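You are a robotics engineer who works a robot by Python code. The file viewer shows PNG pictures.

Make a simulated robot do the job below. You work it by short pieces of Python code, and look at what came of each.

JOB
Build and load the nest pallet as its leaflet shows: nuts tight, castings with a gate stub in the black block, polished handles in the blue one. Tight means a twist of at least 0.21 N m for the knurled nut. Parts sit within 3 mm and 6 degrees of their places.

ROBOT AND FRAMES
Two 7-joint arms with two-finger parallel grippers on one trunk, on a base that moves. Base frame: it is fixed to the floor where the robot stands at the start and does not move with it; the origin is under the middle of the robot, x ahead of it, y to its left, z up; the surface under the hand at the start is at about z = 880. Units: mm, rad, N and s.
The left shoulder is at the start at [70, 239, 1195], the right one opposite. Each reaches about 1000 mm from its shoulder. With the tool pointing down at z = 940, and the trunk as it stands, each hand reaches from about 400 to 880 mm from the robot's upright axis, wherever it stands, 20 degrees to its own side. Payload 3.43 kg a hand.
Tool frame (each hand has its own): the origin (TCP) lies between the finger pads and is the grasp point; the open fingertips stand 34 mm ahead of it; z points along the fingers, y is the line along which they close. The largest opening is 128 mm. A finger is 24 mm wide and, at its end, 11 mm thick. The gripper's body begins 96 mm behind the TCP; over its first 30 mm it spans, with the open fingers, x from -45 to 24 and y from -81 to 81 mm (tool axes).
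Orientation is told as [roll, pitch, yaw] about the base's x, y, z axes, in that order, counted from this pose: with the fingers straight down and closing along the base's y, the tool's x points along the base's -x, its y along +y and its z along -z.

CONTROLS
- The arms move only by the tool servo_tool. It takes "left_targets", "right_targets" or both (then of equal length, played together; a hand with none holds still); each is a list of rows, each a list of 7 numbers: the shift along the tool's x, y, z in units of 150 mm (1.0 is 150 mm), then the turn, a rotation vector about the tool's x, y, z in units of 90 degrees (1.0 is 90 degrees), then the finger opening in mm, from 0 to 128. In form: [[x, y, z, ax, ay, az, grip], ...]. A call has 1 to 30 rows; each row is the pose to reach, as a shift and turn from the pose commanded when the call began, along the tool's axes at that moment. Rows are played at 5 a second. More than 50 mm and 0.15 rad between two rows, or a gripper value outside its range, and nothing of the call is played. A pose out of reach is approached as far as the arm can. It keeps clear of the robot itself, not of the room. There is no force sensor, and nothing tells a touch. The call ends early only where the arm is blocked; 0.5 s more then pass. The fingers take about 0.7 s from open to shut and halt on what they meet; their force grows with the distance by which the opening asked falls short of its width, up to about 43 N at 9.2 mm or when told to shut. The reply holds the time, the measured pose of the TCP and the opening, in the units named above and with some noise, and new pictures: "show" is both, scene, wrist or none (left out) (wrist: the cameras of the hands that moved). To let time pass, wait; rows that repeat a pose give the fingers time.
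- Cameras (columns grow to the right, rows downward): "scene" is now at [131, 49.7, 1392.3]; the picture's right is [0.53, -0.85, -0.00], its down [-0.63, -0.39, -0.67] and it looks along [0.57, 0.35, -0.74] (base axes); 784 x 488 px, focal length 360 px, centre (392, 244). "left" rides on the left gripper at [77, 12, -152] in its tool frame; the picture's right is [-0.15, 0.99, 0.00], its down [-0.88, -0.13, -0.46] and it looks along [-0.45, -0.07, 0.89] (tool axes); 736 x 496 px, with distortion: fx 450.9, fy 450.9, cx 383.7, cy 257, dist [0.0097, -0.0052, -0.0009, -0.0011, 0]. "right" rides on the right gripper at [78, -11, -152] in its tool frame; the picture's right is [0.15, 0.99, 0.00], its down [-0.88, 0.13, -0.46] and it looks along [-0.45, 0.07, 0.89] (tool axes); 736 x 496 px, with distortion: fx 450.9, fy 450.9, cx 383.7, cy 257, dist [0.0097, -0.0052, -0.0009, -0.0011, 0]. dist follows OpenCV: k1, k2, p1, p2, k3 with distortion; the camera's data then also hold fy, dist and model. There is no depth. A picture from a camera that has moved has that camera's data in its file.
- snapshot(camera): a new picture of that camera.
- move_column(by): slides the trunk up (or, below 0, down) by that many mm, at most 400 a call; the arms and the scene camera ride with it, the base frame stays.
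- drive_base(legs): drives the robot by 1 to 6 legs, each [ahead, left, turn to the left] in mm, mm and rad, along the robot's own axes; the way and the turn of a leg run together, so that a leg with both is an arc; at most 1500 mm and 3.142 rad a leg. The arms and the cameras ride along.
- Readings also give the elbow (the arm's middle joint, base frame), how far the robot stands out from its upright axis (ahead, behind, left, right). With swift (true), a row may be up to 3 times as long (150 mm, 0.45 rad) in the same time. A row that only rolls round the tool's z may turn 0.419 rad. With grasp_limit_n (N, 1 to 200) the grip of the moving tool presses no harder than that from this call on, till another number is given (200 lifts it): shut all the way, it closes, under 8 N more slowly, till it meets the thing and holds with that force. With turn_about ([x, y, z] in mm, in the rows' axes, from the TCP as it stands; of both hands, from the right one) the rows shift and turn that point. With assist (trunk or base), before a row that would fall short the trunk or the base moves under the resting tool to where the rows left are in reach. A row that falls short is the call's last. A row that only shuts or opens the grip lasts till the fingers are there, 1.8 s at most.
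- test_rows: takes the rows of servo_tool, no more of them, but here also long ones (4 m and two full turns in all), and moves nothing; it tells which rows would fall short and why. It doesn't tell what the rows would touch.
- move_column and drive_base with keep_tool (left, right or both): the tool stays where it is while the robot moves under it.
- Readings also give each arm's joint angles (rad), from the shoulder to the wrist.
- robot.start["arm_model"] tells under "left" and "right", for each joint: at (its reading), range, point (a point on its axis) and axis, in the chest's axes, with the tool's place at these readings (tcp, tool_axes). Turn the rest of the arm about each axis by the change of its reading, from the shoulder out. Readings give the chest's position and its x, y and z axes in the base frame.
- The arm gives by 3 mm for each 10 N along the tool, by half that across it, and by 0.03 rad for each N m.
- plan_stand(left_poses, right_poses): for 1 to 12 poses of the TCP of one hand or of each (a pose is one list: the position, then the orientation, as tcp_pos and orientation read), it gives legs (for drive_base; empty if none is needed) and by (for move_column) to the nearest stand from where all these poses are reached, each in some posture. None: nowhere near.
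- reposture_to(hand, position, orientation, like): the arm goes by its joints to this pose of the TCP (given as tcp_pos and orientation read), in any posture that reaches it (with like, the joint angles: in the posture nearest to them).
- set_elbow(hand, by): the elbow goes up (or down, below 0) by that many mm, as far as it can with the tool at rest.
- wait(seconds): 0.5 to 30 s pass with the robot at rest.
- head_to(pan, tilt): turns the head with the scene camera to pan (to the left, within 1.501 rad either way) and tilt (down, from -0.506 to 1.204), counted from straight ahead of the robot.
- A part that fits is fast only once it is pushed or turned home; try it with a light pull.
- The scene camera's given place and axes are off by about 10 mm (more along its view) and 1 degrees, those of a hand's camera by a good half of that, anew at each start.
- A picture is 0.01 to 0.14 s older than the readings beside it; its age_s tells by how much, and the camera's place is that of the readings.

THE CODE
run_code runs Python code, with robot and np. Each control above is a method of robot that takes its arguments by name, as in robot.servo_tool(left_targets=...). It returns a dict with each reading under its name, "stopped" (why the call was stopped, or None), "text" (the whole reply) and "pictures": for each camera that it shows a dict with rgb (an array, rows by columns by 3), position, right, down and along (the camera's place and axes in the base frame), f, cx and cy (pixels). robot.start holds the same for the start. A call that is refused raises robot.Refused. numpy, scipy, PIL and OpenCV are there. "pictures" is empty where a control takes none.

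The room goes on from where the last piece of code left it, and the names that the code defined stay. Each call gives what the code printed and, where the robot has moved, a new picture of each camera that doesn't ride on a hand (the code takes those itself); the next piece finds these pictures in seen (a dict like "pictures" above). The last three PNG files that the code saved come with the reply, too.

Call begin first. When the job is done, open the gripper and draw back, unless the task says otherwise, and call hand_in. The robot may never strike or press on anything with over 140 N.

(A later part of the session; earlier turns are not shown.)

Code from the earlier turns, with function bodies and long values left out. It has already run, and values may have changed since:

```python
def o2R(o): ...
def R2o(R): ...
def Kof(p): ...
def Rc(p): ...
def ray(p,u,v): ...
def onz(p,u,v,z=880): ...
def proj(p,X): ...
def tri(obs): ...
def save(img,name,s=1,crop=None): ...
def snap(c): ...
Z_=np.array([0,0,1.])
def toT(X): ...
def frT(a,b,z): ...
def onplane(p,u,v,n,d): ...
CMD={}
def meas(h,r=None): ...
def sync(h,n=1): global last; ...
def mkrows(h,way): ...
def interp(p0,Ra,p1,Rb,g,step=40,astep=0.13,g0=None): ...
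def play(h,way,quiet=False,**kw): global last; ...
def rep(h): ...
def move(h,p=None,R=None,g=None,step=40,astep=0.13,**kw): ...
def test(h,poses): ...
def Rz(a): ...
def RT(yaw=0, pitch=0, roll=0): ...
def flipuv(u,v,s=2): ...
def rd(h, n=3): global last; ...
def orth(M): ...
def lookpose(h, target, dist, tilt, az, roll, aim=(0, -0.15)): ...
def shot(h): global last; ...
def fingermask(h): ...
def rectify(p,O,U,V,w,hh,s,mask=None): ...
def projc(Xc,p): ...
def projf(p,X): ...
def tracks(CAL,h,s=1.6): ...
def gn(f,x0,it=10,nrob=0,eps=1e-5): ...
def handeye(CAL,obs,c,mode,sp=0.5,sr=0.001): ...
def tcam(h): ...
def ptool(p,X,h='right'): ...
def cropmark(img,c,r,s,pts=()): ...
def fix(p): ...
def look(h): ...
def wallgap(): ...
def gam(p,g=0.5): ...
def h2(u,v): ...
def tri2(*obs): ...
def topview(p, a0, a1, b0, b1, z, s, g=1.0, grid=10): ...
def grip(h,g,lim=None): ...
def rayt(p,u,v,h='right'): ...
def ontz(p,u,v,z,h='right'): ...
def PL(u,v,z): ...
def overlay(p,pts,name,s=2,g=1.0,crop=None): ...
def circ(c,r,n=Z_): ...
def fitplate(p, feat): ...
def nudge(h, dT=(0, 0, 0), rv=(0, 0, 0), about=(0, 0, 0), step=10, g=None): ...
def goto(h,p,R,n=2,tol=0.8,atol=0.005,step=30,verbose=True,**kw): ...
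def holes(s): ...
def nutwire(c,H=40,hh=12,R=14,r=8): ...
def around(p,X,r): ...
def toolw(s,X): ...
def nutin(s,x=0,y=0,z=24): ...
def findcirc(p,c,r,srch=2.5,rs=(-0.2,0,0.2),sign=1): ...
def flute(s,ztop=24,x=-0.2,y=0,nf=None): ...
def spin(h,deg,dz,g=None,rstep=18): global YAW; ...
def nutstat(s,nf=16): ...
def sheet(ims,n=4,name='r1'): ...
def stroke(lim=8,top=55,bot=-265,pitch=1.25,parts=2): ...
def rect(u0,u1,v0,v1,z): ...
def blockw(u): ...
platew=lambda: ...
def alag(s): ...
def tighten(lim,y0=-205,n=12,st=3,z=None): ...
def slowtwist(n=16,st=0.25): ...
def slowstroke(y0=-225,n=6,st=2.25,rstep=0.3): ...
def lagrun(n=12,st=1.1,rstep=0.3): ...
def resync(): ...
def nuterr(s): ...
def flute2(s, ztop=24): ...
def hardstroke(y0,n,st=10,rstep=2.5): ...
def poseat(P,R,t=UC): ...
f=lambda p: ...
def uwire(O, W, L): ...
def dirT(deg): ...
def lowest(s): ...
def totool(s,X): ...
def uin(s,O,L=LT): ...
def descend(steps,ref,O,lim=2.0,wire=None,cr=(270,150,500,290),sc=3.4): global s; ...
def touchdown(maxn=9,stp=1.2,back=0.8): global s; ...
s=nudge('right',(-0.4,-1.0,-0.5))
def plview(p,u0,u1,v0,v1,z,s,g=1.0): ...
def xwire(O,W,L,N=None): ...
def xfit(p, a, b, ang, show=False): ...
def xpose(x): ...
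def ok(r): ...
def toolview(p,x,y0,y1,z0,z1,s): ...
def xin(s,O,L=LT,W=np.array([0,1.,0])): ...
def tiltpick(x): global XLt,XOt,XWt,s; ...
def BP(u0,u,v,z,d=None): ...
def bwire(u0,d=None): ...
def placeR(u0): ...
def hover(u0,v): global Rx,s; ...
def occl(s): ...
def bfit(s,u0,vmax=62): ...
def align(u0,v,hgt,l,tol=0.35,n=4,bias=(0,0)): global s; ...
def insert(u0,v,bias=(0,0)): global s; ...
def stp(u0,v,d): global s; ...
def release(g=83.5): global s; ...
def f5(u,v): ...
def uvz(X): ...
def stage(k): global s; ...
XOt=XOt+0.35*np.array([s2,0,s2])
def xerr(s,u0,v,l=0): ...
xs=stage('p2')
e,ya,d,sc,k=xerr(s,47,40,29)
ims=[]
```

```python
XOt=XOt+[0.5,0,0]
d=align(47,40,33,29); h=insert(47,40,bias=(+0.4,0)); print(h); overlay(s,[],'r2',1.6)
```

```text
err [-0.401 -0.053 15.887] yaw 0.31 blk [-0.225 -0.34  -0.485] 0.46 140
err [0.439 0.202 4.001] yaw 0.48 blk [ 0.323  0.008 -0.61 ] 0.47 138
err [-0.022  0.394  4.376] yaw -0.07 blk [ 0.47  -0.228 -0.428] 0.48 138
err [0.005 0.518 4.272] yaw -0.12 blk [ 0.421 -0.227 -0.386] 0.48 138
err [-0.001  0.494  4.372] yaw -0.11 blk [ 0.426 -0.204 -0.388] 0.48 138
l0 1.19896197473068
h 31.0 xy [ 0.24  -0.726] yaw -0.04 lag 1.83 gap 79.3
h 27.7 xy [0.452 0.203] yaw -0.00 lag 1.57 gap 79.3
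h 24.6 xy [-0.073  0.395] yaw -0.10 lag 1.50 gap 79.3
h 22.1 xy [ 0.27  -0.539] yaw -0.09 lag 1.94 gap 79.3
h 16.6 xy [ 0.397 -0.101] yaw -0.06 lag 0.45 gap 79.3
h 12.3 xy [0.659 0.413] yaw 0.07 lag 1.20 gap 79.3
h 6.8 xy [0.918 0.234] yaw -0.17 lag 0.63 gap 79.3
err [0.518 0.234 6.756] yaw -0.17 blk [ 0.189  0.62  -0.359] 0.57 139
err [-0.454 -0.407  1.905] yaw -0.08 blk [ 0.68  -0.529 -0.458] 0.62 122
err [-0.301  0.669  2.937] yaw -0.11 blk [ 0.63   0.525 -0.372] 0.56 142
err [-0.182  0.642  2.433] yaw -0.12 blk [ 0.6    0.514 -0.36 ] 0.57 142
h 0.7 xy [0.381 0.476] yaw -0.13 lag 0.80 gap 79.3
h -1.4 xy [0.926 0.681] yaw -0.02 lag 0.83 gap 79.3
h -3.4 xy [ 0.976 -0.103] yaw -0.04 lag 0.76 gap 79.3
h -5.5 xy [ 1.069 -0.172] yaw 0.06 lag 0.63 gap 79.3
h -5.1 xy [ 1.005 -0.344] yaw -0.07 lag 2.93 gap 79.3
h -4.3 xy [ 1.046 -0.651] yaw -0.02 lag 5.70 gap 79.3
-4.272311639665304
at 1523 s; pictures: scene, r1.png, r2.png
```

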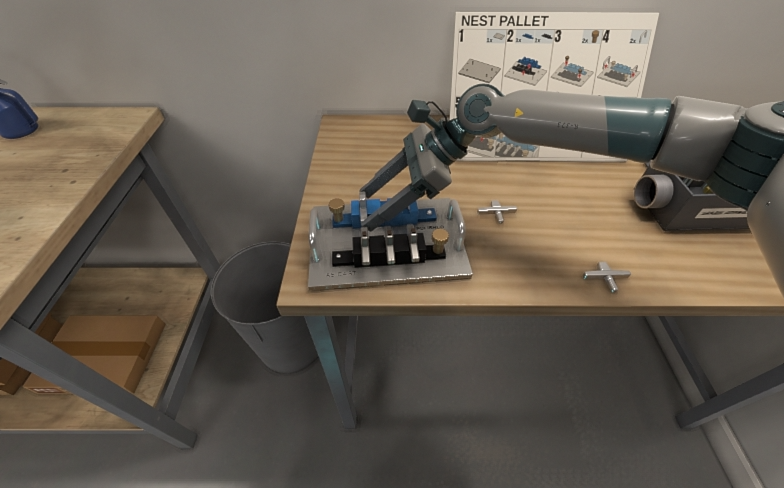

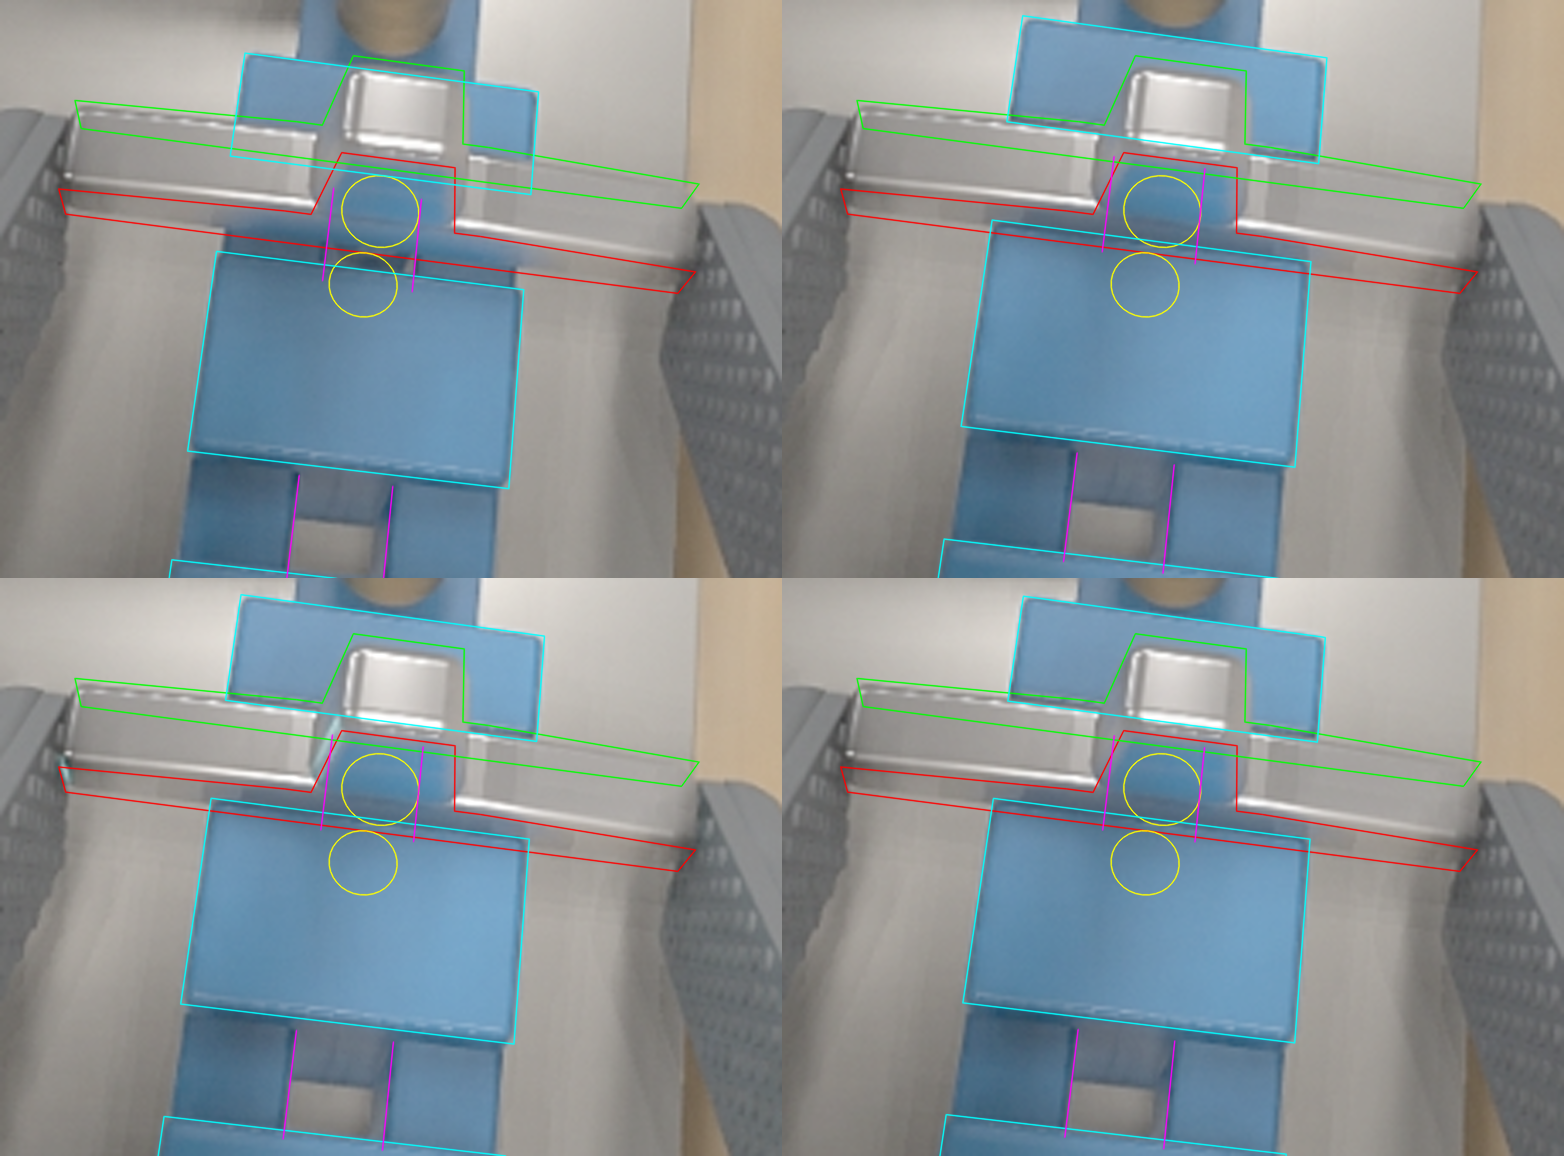

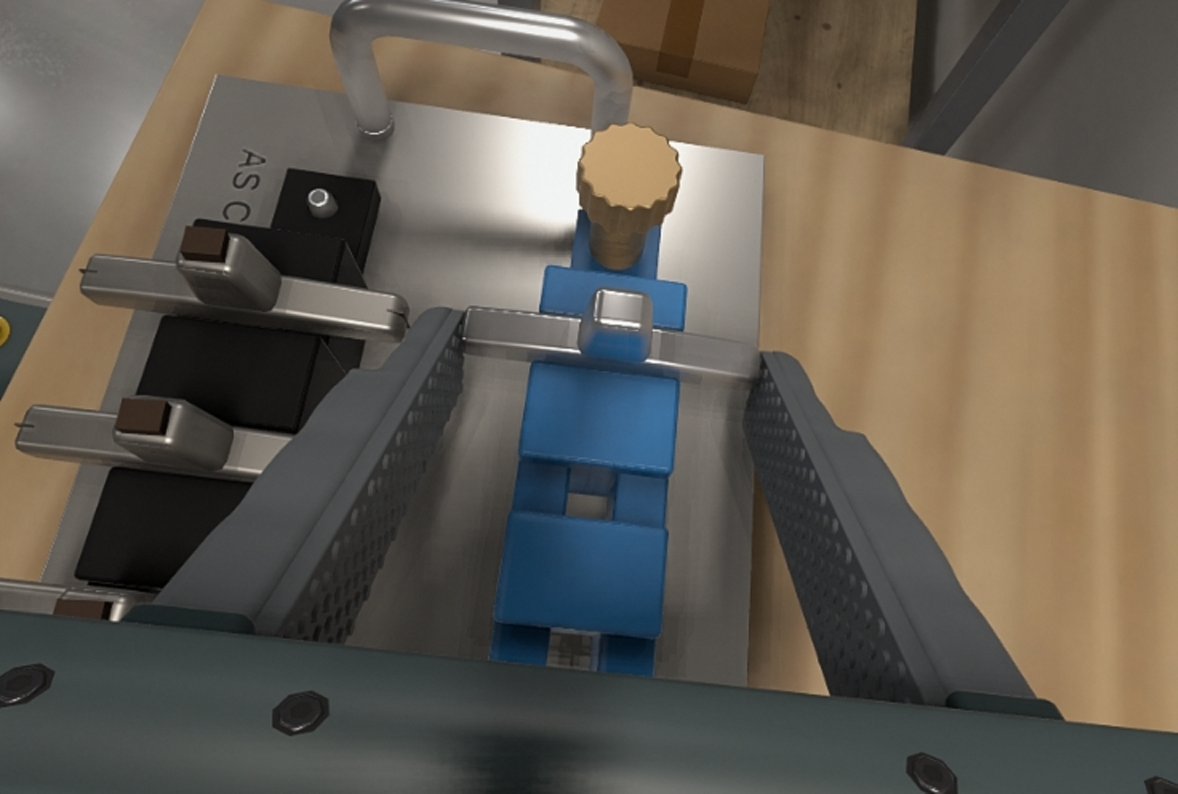

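```python
stp(47,40,(0,0,4.0))
a=release(83); b=look('right')
overlay(a,[],'r1',2.2,crop=(30,100,560,400)); overlay(b,[],'r2',1.6)
```

```text
(0, 0, 4.0) h -5.0 xy [ 1.043 -0.336] yaw 0.07 lag [ 1.031 -0.768  1.111]
gap 83.2
at 1530 s; pictures: scene, r1.png, r2.png
```

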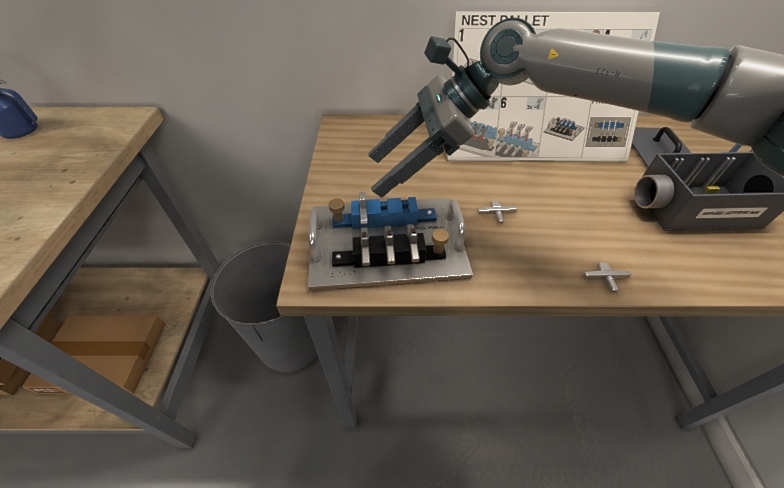

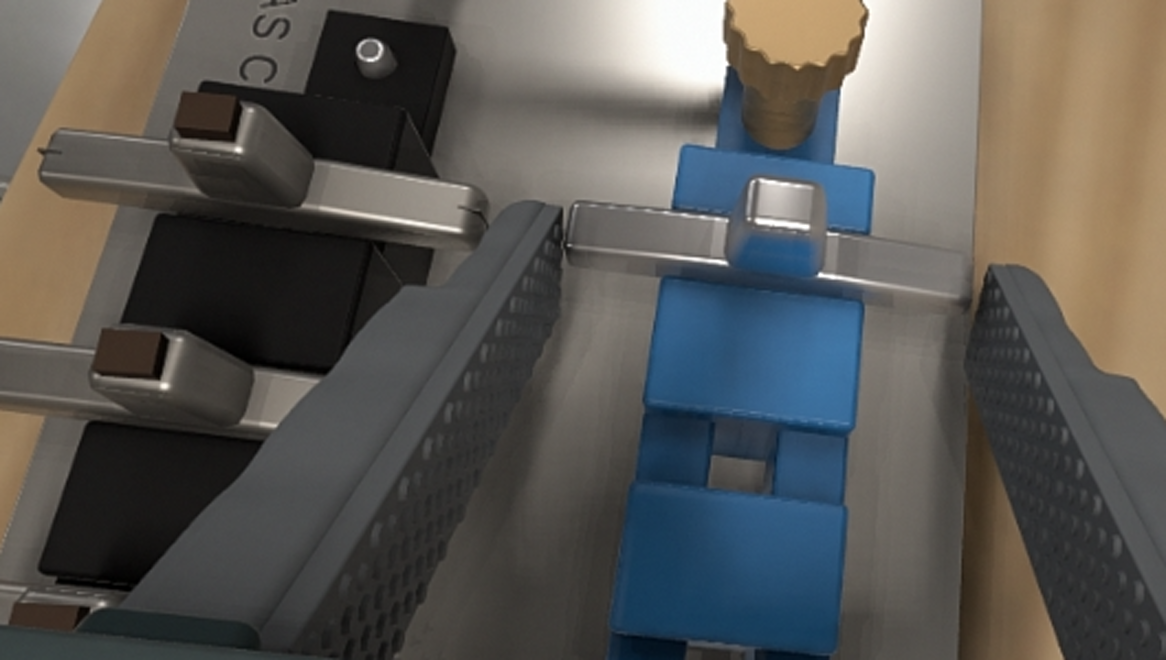

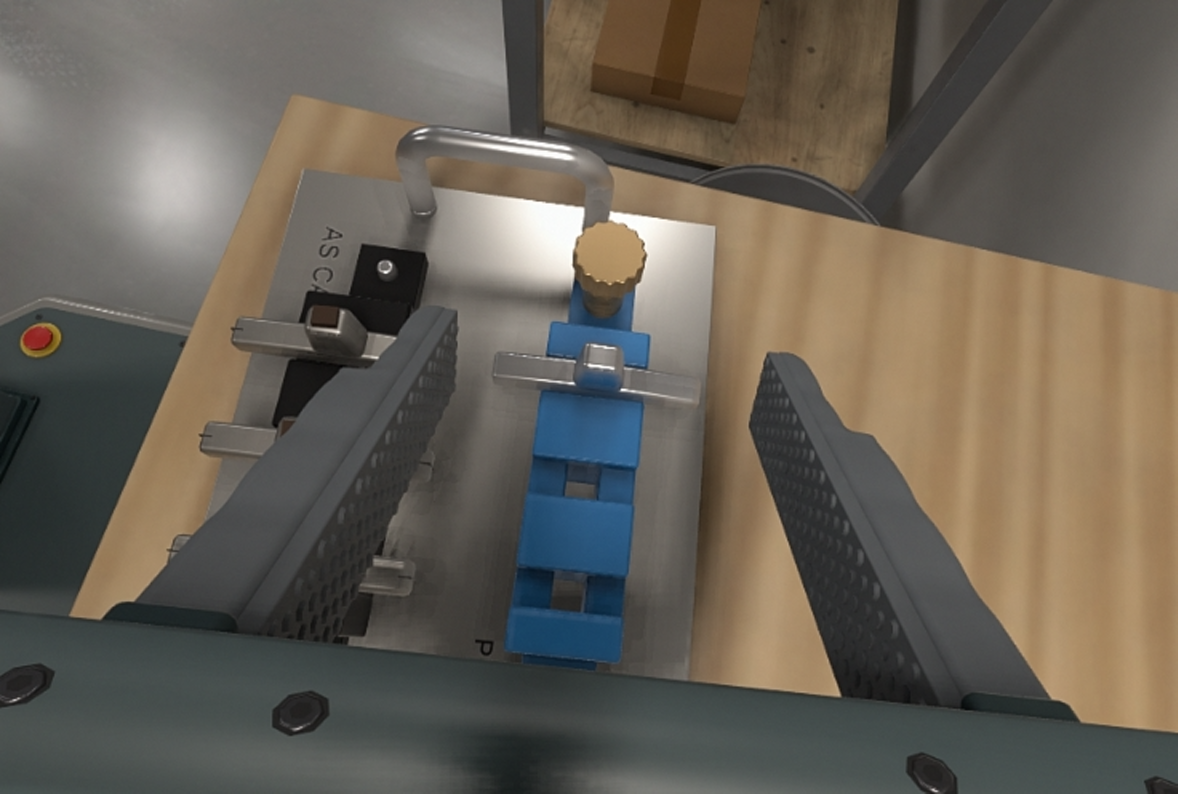

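```python
ok(move('right',CMD['right'][0]+Z_*30,step=20,quiet=True))
ok(move('right',frT(600,470,1065),RT(-90,0),quiet=True))
xs=stage('p1'); tiltpick(xs)
```

```text
p1 fit [643.527 425.046 183.316] 0.28043866362204106
right at [647.993 424.854 930.444] err [ 0.473 -0.423 -1.756] aerr [-0.67  -1.572 -0.985] it 1 off [-1.285  1.651 -0.078] gap 90.0
right at [647.849 425.417 916.202] err [0.329 0.14  0.002] aerr [-1.026 -1.671 -0.767] it 1 off [-1.264  1.26  -0.438] gap 90.0
gap 84.1
gap 79.3
right at [720.444 349.227 922.347] err [-0.556 -0.773  0.147] aerr [-0.845  0.797  2.978] it 1 off [-0.951  1.505 -1.068] gap 79.3
gap 92.0
staged [725.473 349.917  -0.057] 0.35376206230285184
right at [706.264 350.651 934.957] err [ 0.307  0.715 -0.255] aerr [ 2.883 -0.049  2.792] it 1 off [-0.924  0.443 -0.896] gap 94.2
right at [705.495 349.396 916.445] err [-0.463 -0.541  0.233] aerr [2.78  1.201 1.149] it 1 off [-0.909  0.336 -1.224] gap 94.2
[(np.float64(882.61), np.float64(1.56)), (np.float64(880.44), np.float64(0.59)), (np.float64(880.31), np.float64(1.59)), (np.float64(880.23), np.float64(2.61)), (np.float64(879.61), np.float64(3.19)), (np.float64(879.63), np.float64(4.38))]
corner 879.6259772760098
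gap 85.1
gap 79.3
corner 880.07042984936
in hand [ 4.122 -0.3   33.223] [ 0.001 -1.    -0.001] [-0.707 -0.001  0.707]
at 1583 s; pictures: scene, r0.png, r1.png
```

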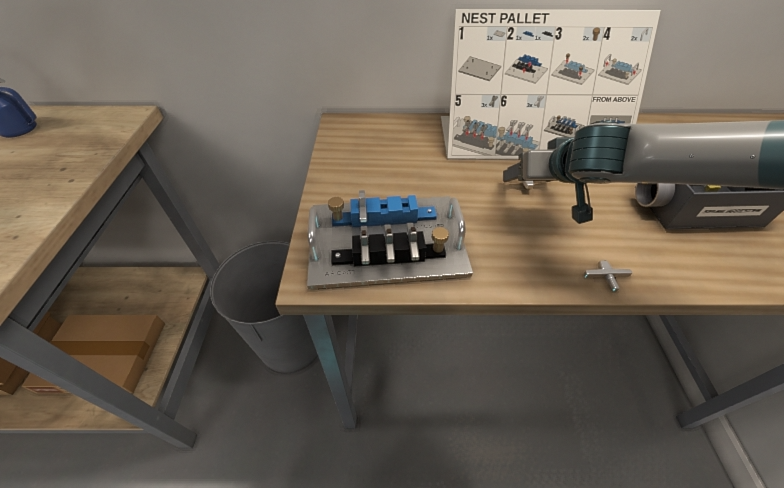

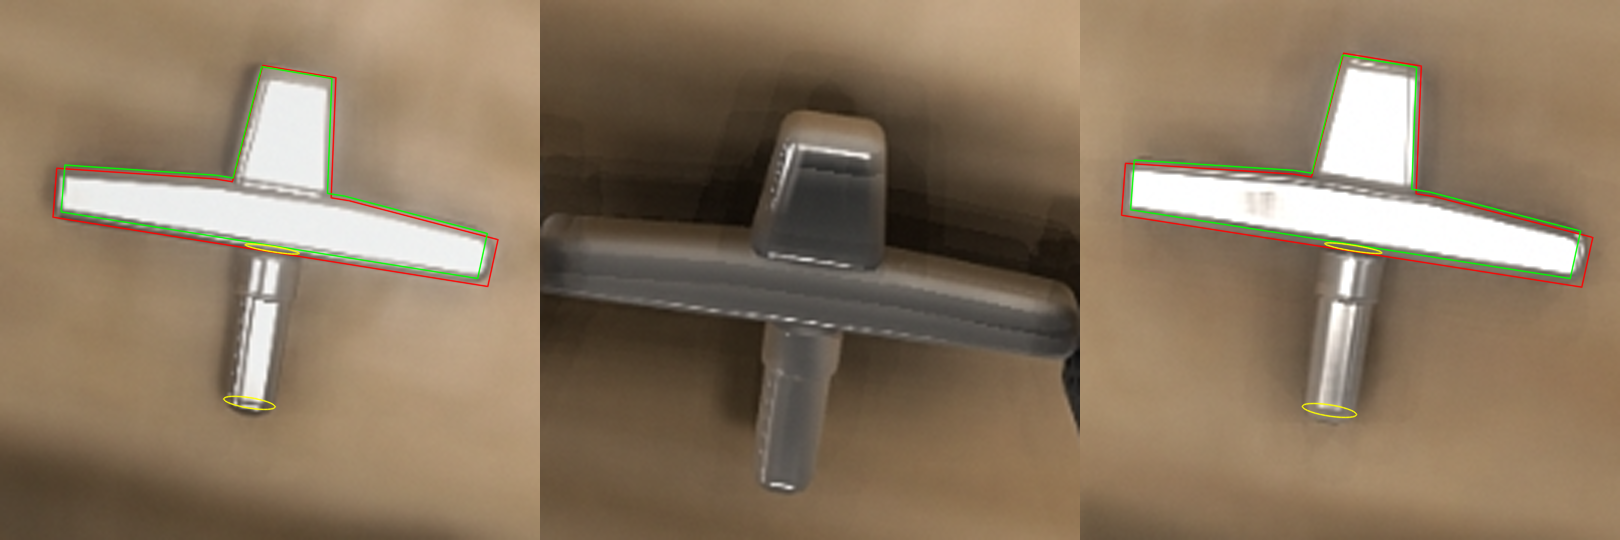

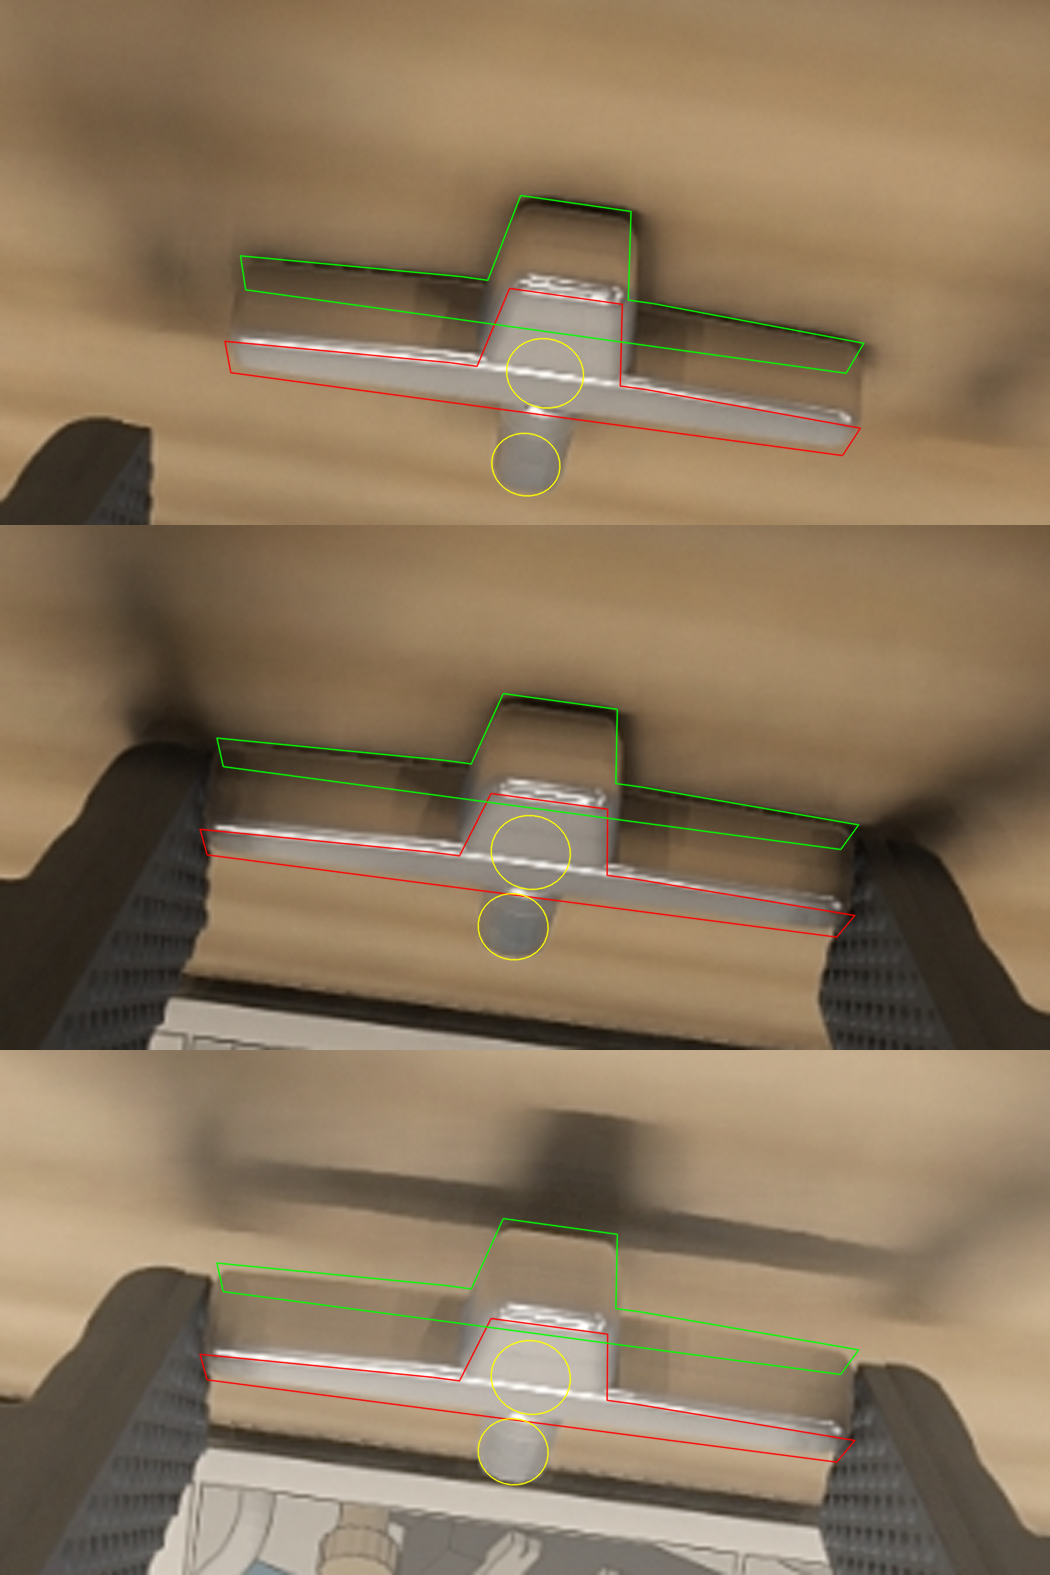

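```python
hover(47,0)
d=align(47,0,33,29); overlay(s,xin(s,XOt,XLt,XWt)+bwire(47,d),'r0',4,0.8,crop=(260,140,510,330))
h=insert(47,0,bias=(+0.3,0)); print(h); overlay(s,[],'r2',1.6)
```

```text
right at [617.011 626.961 996.022] err [-0.079  0.02  -0.071] aerr [-1.449  2.833  3.353] it 1 off [-1.332  0.497 -1.589] gap 79.3
err [-0.458  0.296 15.927] yaw 0.30 blk [ 0.506 -0.517 -0.353] 0.47 124
err [-0.246  0.578  3.806] yaw 0.26 blk [-0.566 -0.665 -0.334] 0.49 122
err [-0.126  0.492  3.608] yaw 0.28 blk [-0.242 -0.374 -0.351] 0.49 122
err [ 0.13  -0.578  4.068] yaw 0.25 blk [-0.082 -0.794 -0.341] 0.49 108
err [ 0.11  -0.443  4.166] yaw 0.28 blk [-0.076 -0.822 -0.367] 0.49 108
l0 1.8497439725804
h 29.9 xy [0.284 0.131] yaw 0.30 lag 1.86 gap 79.3
h 25.6 xy [0.377 0.223] yaw 0.36 lag 0.55 gap 79.3
h 24.4 xy [-0.19  -0.051] yaw 0.30 lag 2.30 gap 79.3
h 21.1 xy [-0.761 -0.023] yaw 0.29 lag 2.01 gap 79.3
h 17.1 xy [0.095 0.994] yaw 0.30 lag 2.03 gap 79.3
h 12.0 xy [0.275 0.018] yaw 0.27 lag 1.93 gap 79.3
h 7.0 xy [-0.095  0.16 ] yaw 0.26 lag 1.97 gap 79.3
err [-0.395  0.16   7.039] yaw 0.26 blk [ 0.983 -0.229 -0.326] 0.59 121
err [-0.147  0.015  1.936] yaw 0.34 blk [ 0.372 -0.423 -0.432] 0.62 106
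h 2.0 xy [ 0.297 -0.463] yaw 0.27 lag 3.44 gap 79.3
h -0.6 xy [ 0.403 -0.476] yaw 0.30 lag 2.96 gap 79.3
h -2.9 xy [ 0.979 -0.411] yaw 0.04 lag 2.68 gap 79.3
h -3.7 xy [ 0.964 -0.256] yaw 0.03 lag 3.78 gap 79.3
h -3.5 xy [ 0.979 -0.331] yaw 0.02 lag 5.83 gap 79.3
-3.541678452694896
at 1615 s; pictures: scene, r0.png, r1.png, r2.png
```

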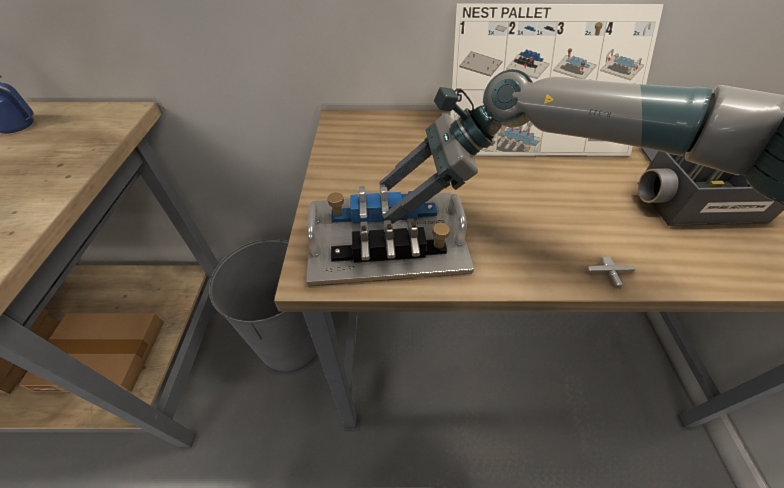

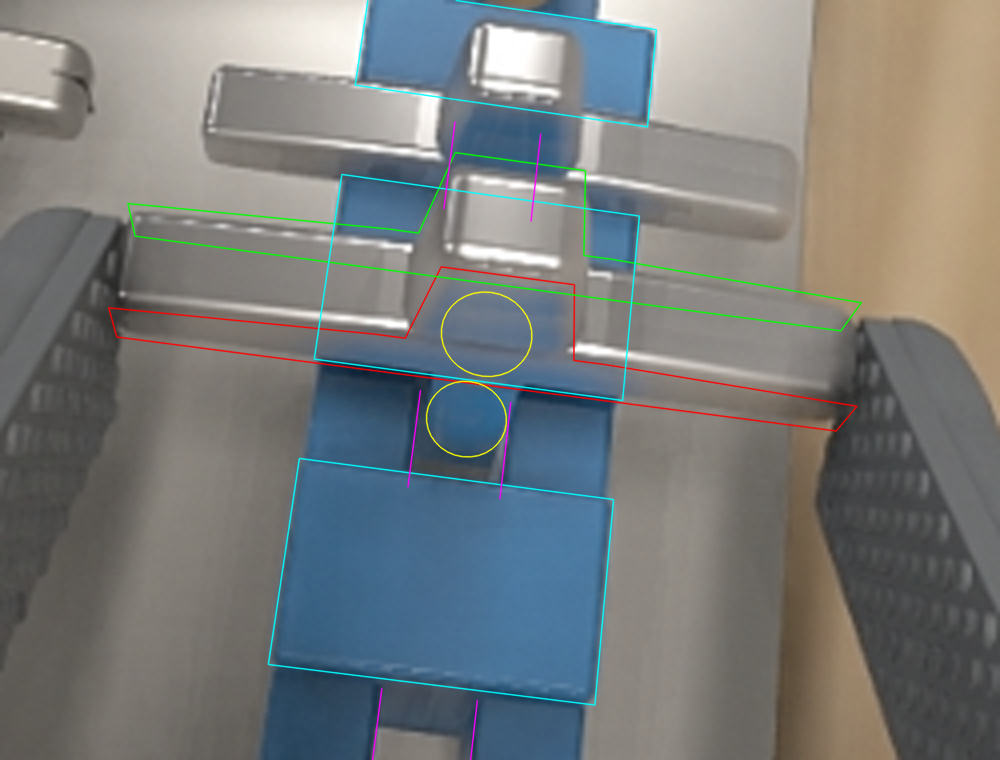

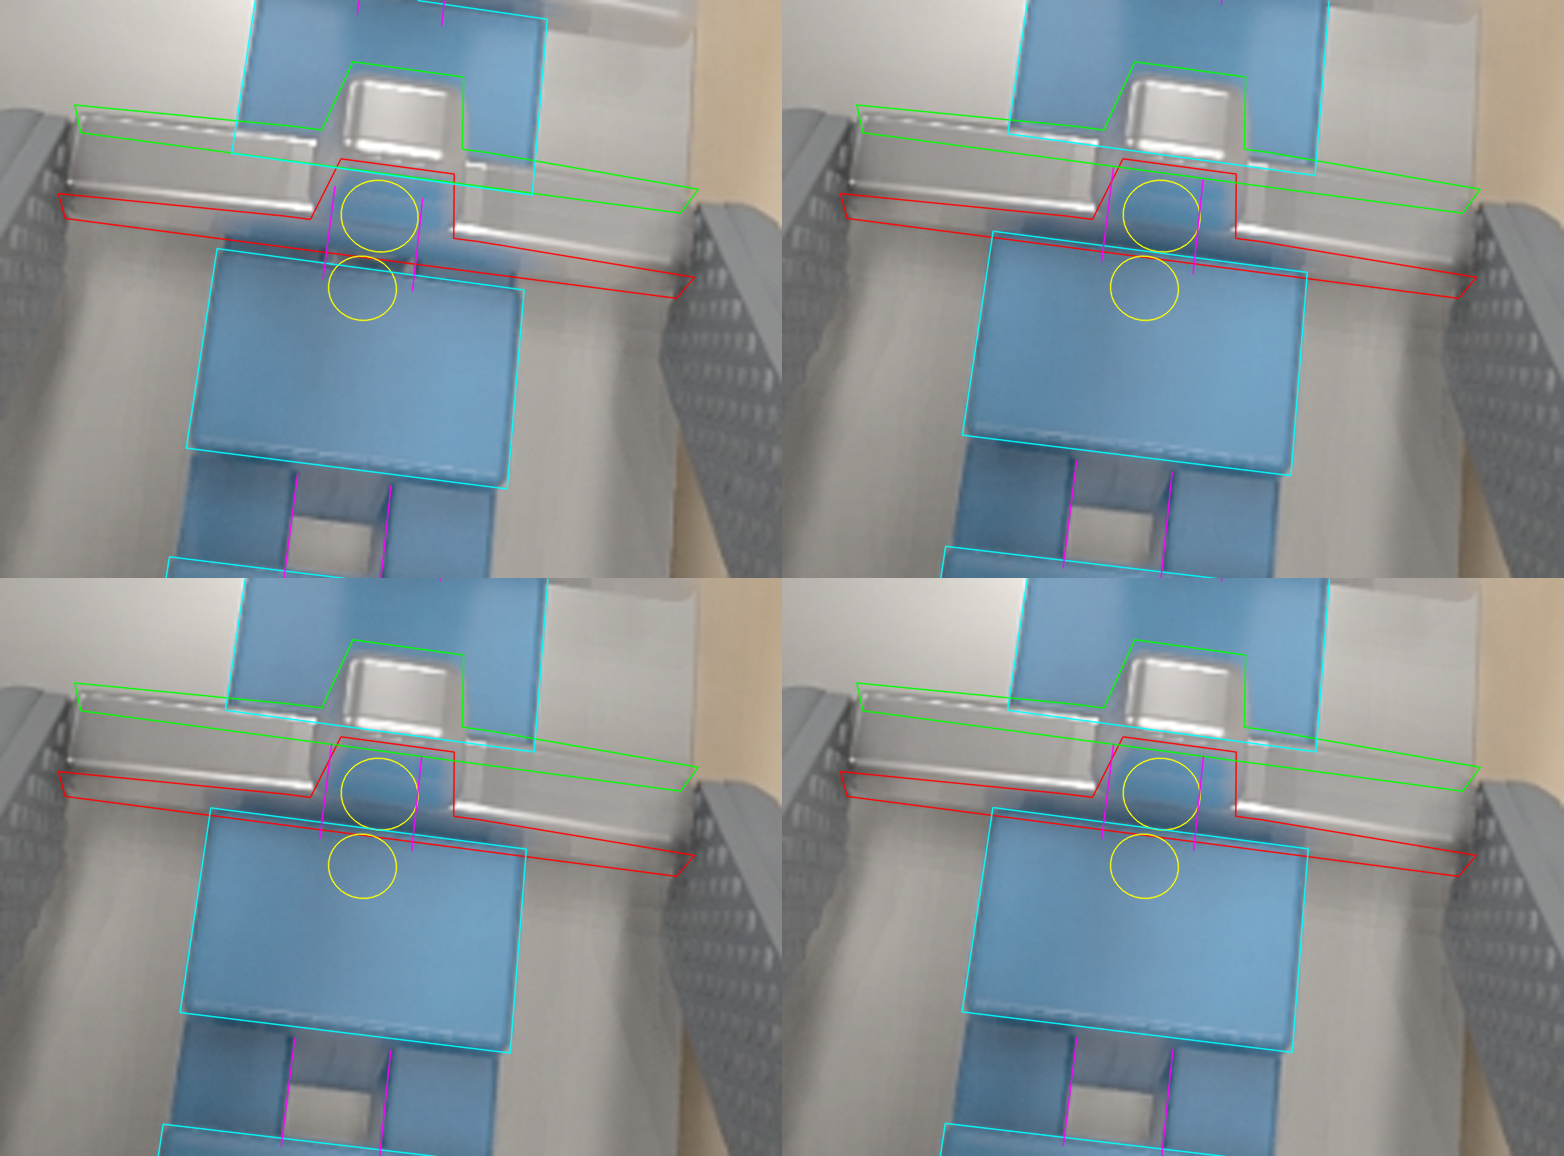

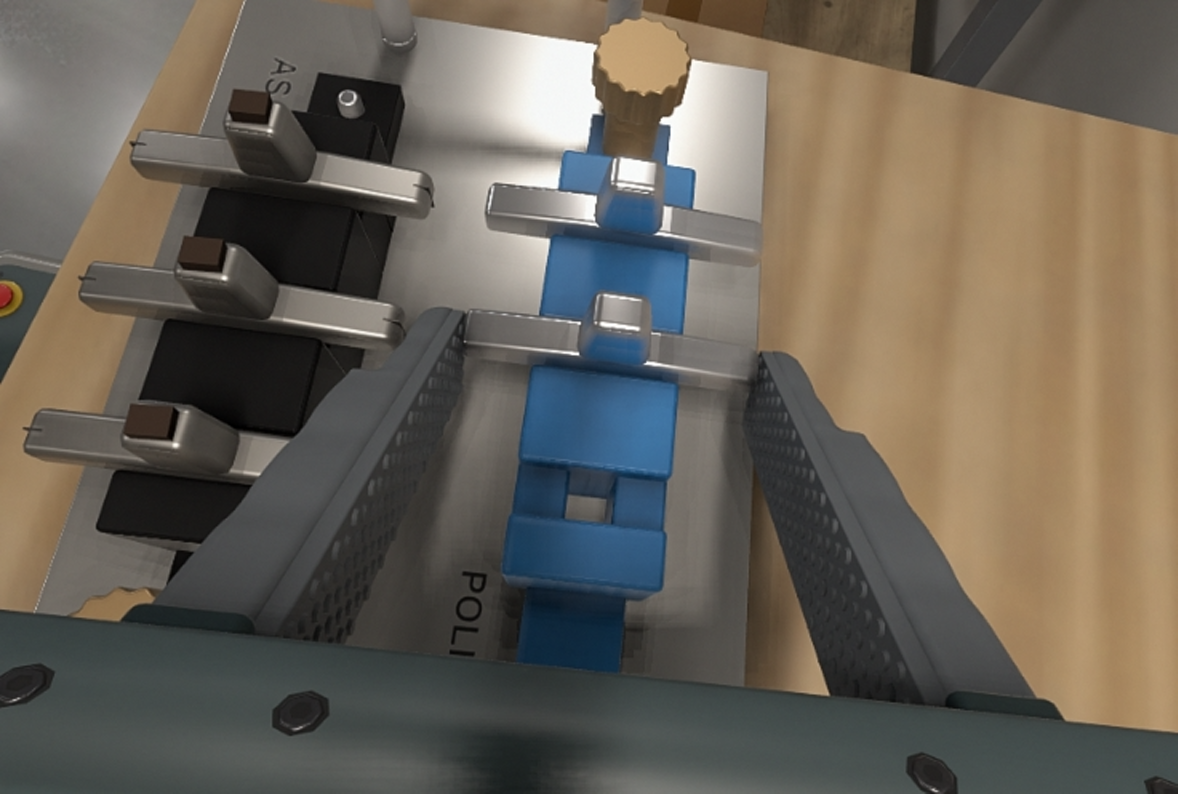

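```python
stp(47,0,(0,0,3.0))
a=release(83); b=look('right'); overlay(b,[],'r2',1.6)
```

```text
(0, 0, 3.0) h -3.7 xy [ 0.998 -0.273] yaw 0.02 lag [0.486 0.693 2.775]
gap 83.1
at 1621 s; pictures: scene, r2.png
```

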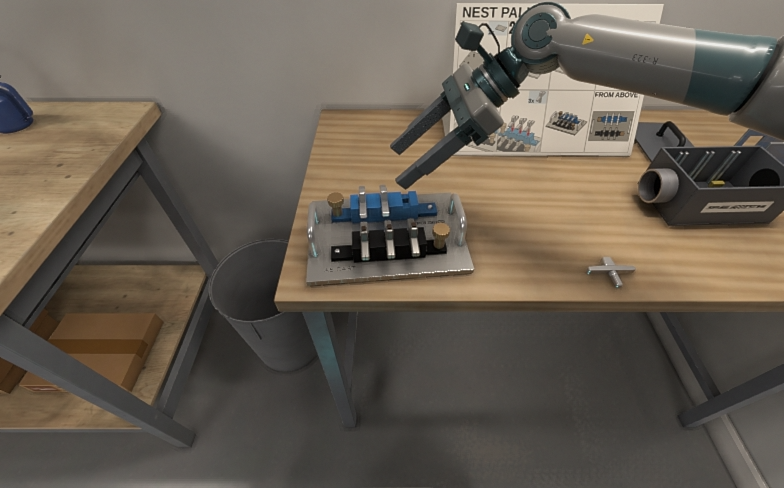

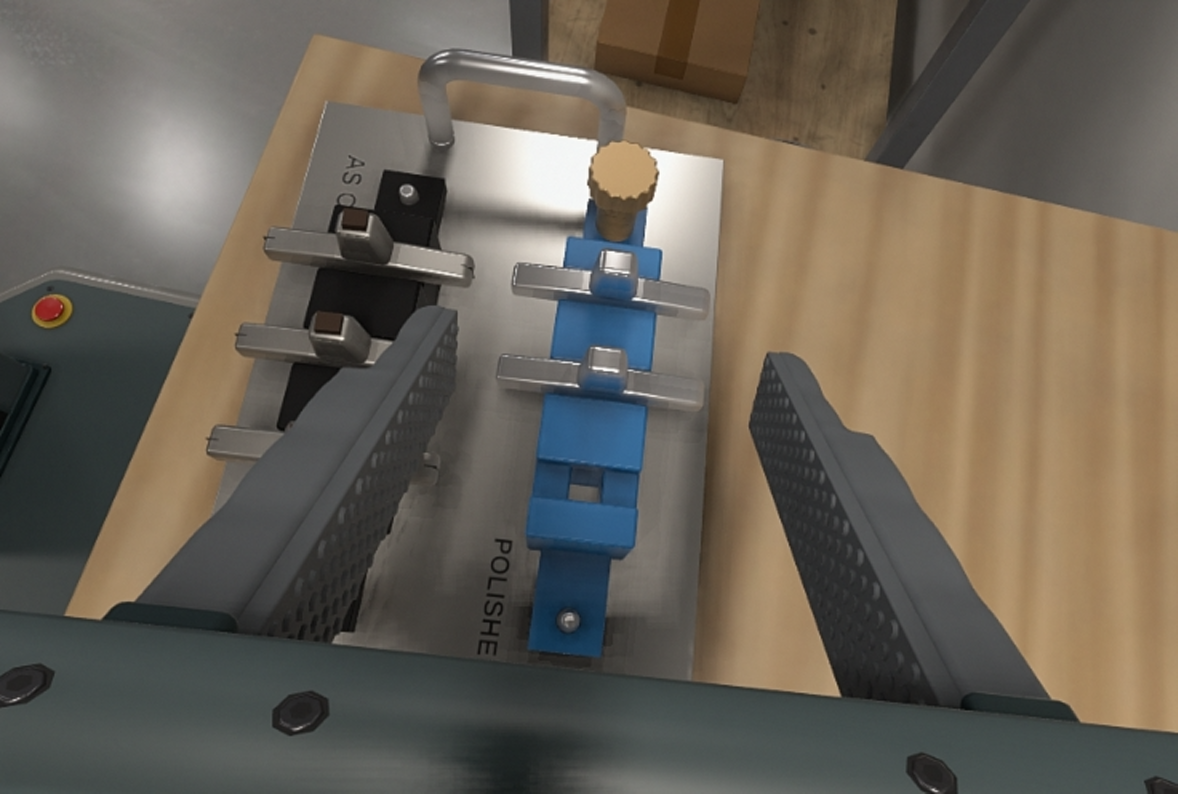

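```python
ok(move('right',CMD['right'][0]+Z_*30,step=20,quiet=True))
ok(move('right',frT(560,450,1065),RT(-90,0),quiet=True))
xs=stage('p3'); tiltpick(xs)
```

```text
p3 fit [480.581 266.747 181.012] 0.38048713888504526
right at [483.978 267.821 932.003] err [-0.603  1.003 -0.197] aerr [0.192 0.873 0.21 ] it 1 off [-0.537 -0.151 -1.416] gap 89.6
right at [483.98  267.244 916.226] err [-0.6    0.426  0.026] aerr [1.138 1.018 0.738] it 0 off [-0.182 -0.25  -1.43 ] gap 89.6
gap 83.5
gap 79.3
right at [721.156 350.253 922.634] err [0.156 0.253 0.434] aerr [ 0.865 -1.4   -4.612] it 1 off [-0.45  -0.094 -1.859] gap 79.3
gap 92.3
staged [724.449 349.637   0.126] 0.3600871260980068
right at [705.06  349.054 936.065] err [ 0.127 -0.54   0.854] aerr [-6.252  1.098  4.7  ] it 1 off [-0.784 -0.158 -2.346] gap 94.3
right at [705.197 348.512 915.226] err [ 0.264 -1.082 -0.986] aerr [-1.351 -0.122 -2.868] it 2 off [-0.938  0.232 -1.536] gap 94.3
[(np.float64(881.47), np.float64(0.75)), (np.float64(881.52), np.float64(2.0)), (np.float64(879.99), np.float64(1.61)), (np.float64(879.82), np.float64(2.61))]
corner 881.7321615966772
gap 85.0
gap 79.2
corner 882.0029481545545
in hand [ 5.967 -0.3   34.102] [-0.003 -1.     0.003] [-0.708  0.004  0.707]
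at 1673 s; pictures: scene, r0.png, r1.png
```

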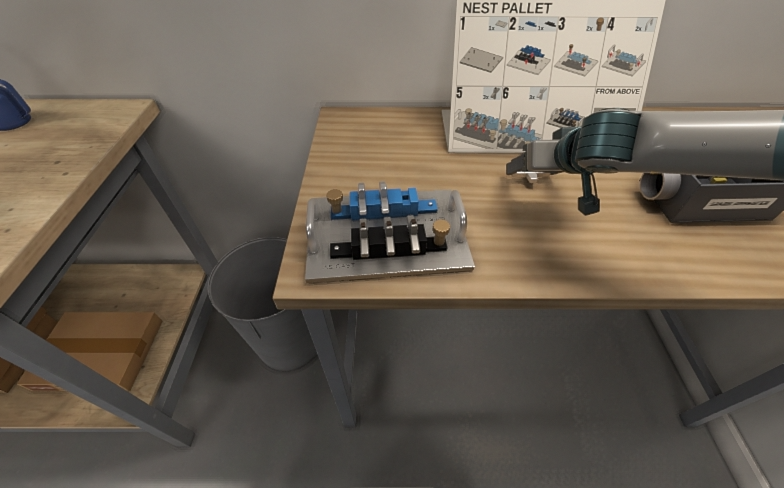

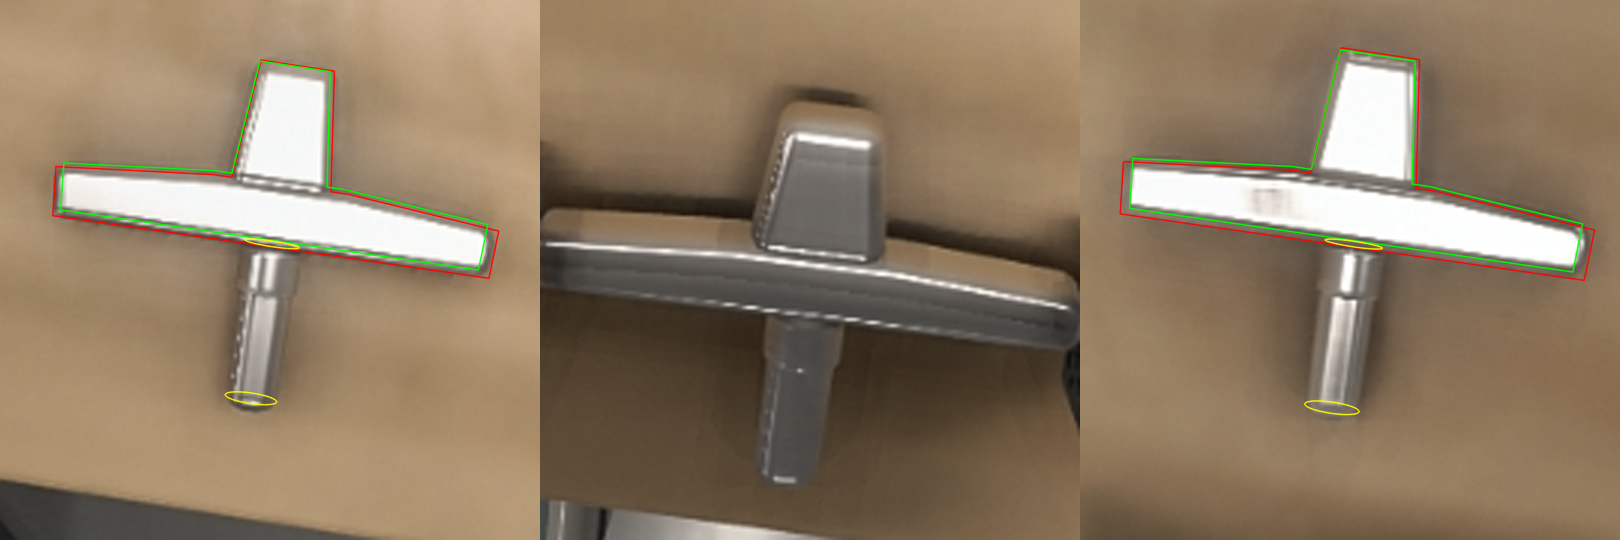

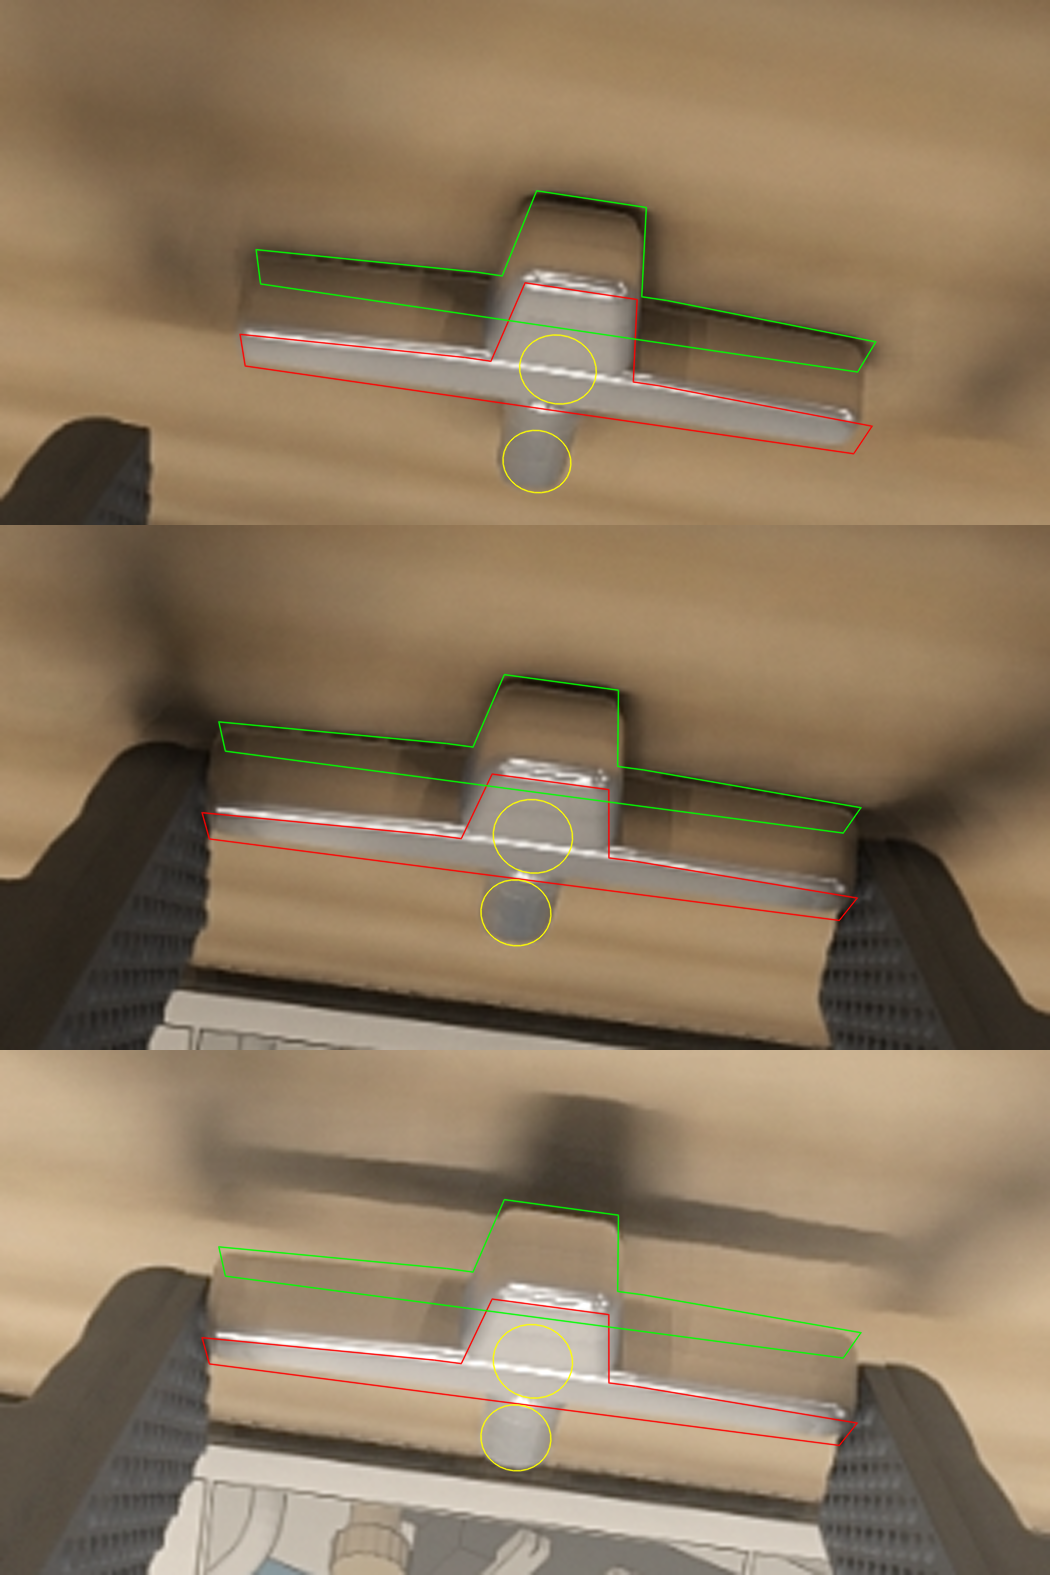

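```python
hover(47,-40)
d=align(47,-40,33,29); overlay(s,xin(s,XOt,XLt,XWt)+bwire(47,d),'r0',4,0.8,crop=(260,140,510,330)); overlay(s,[],'r2',1.6)
```

```text
right at [620.484 585.901 995.043] err [-0.339  0.742 -0.334] aerr [1.876 1.837 2.175] it 1 off [-0.784  0.515 -1.333] gap 79.2
err [-0.818  0.756 15.737] yaw 0.08 blk [ 0.741 -0.137 -0.207] 0.47 57
err [-0.748 -0.619  4.936] yaw 0.08 blk [ 0.379  0.361 -0.21 ] 0.46 53
err [0.116 0.519 4.548] yaw 0.02 blk [-0.214  0.232 -0.201] 0.47 53
err [0.117 0.552 4.648] yaw -0.12 blk [-0.3    0.245 -0.058] 0.47 53
err [1.213 0.379 4.463] yaw 0.06 blk [ 0.135 -0.425 -0.152] 0.46 53
at 1688 s; pictures: scene, r0.png, r2.png
```

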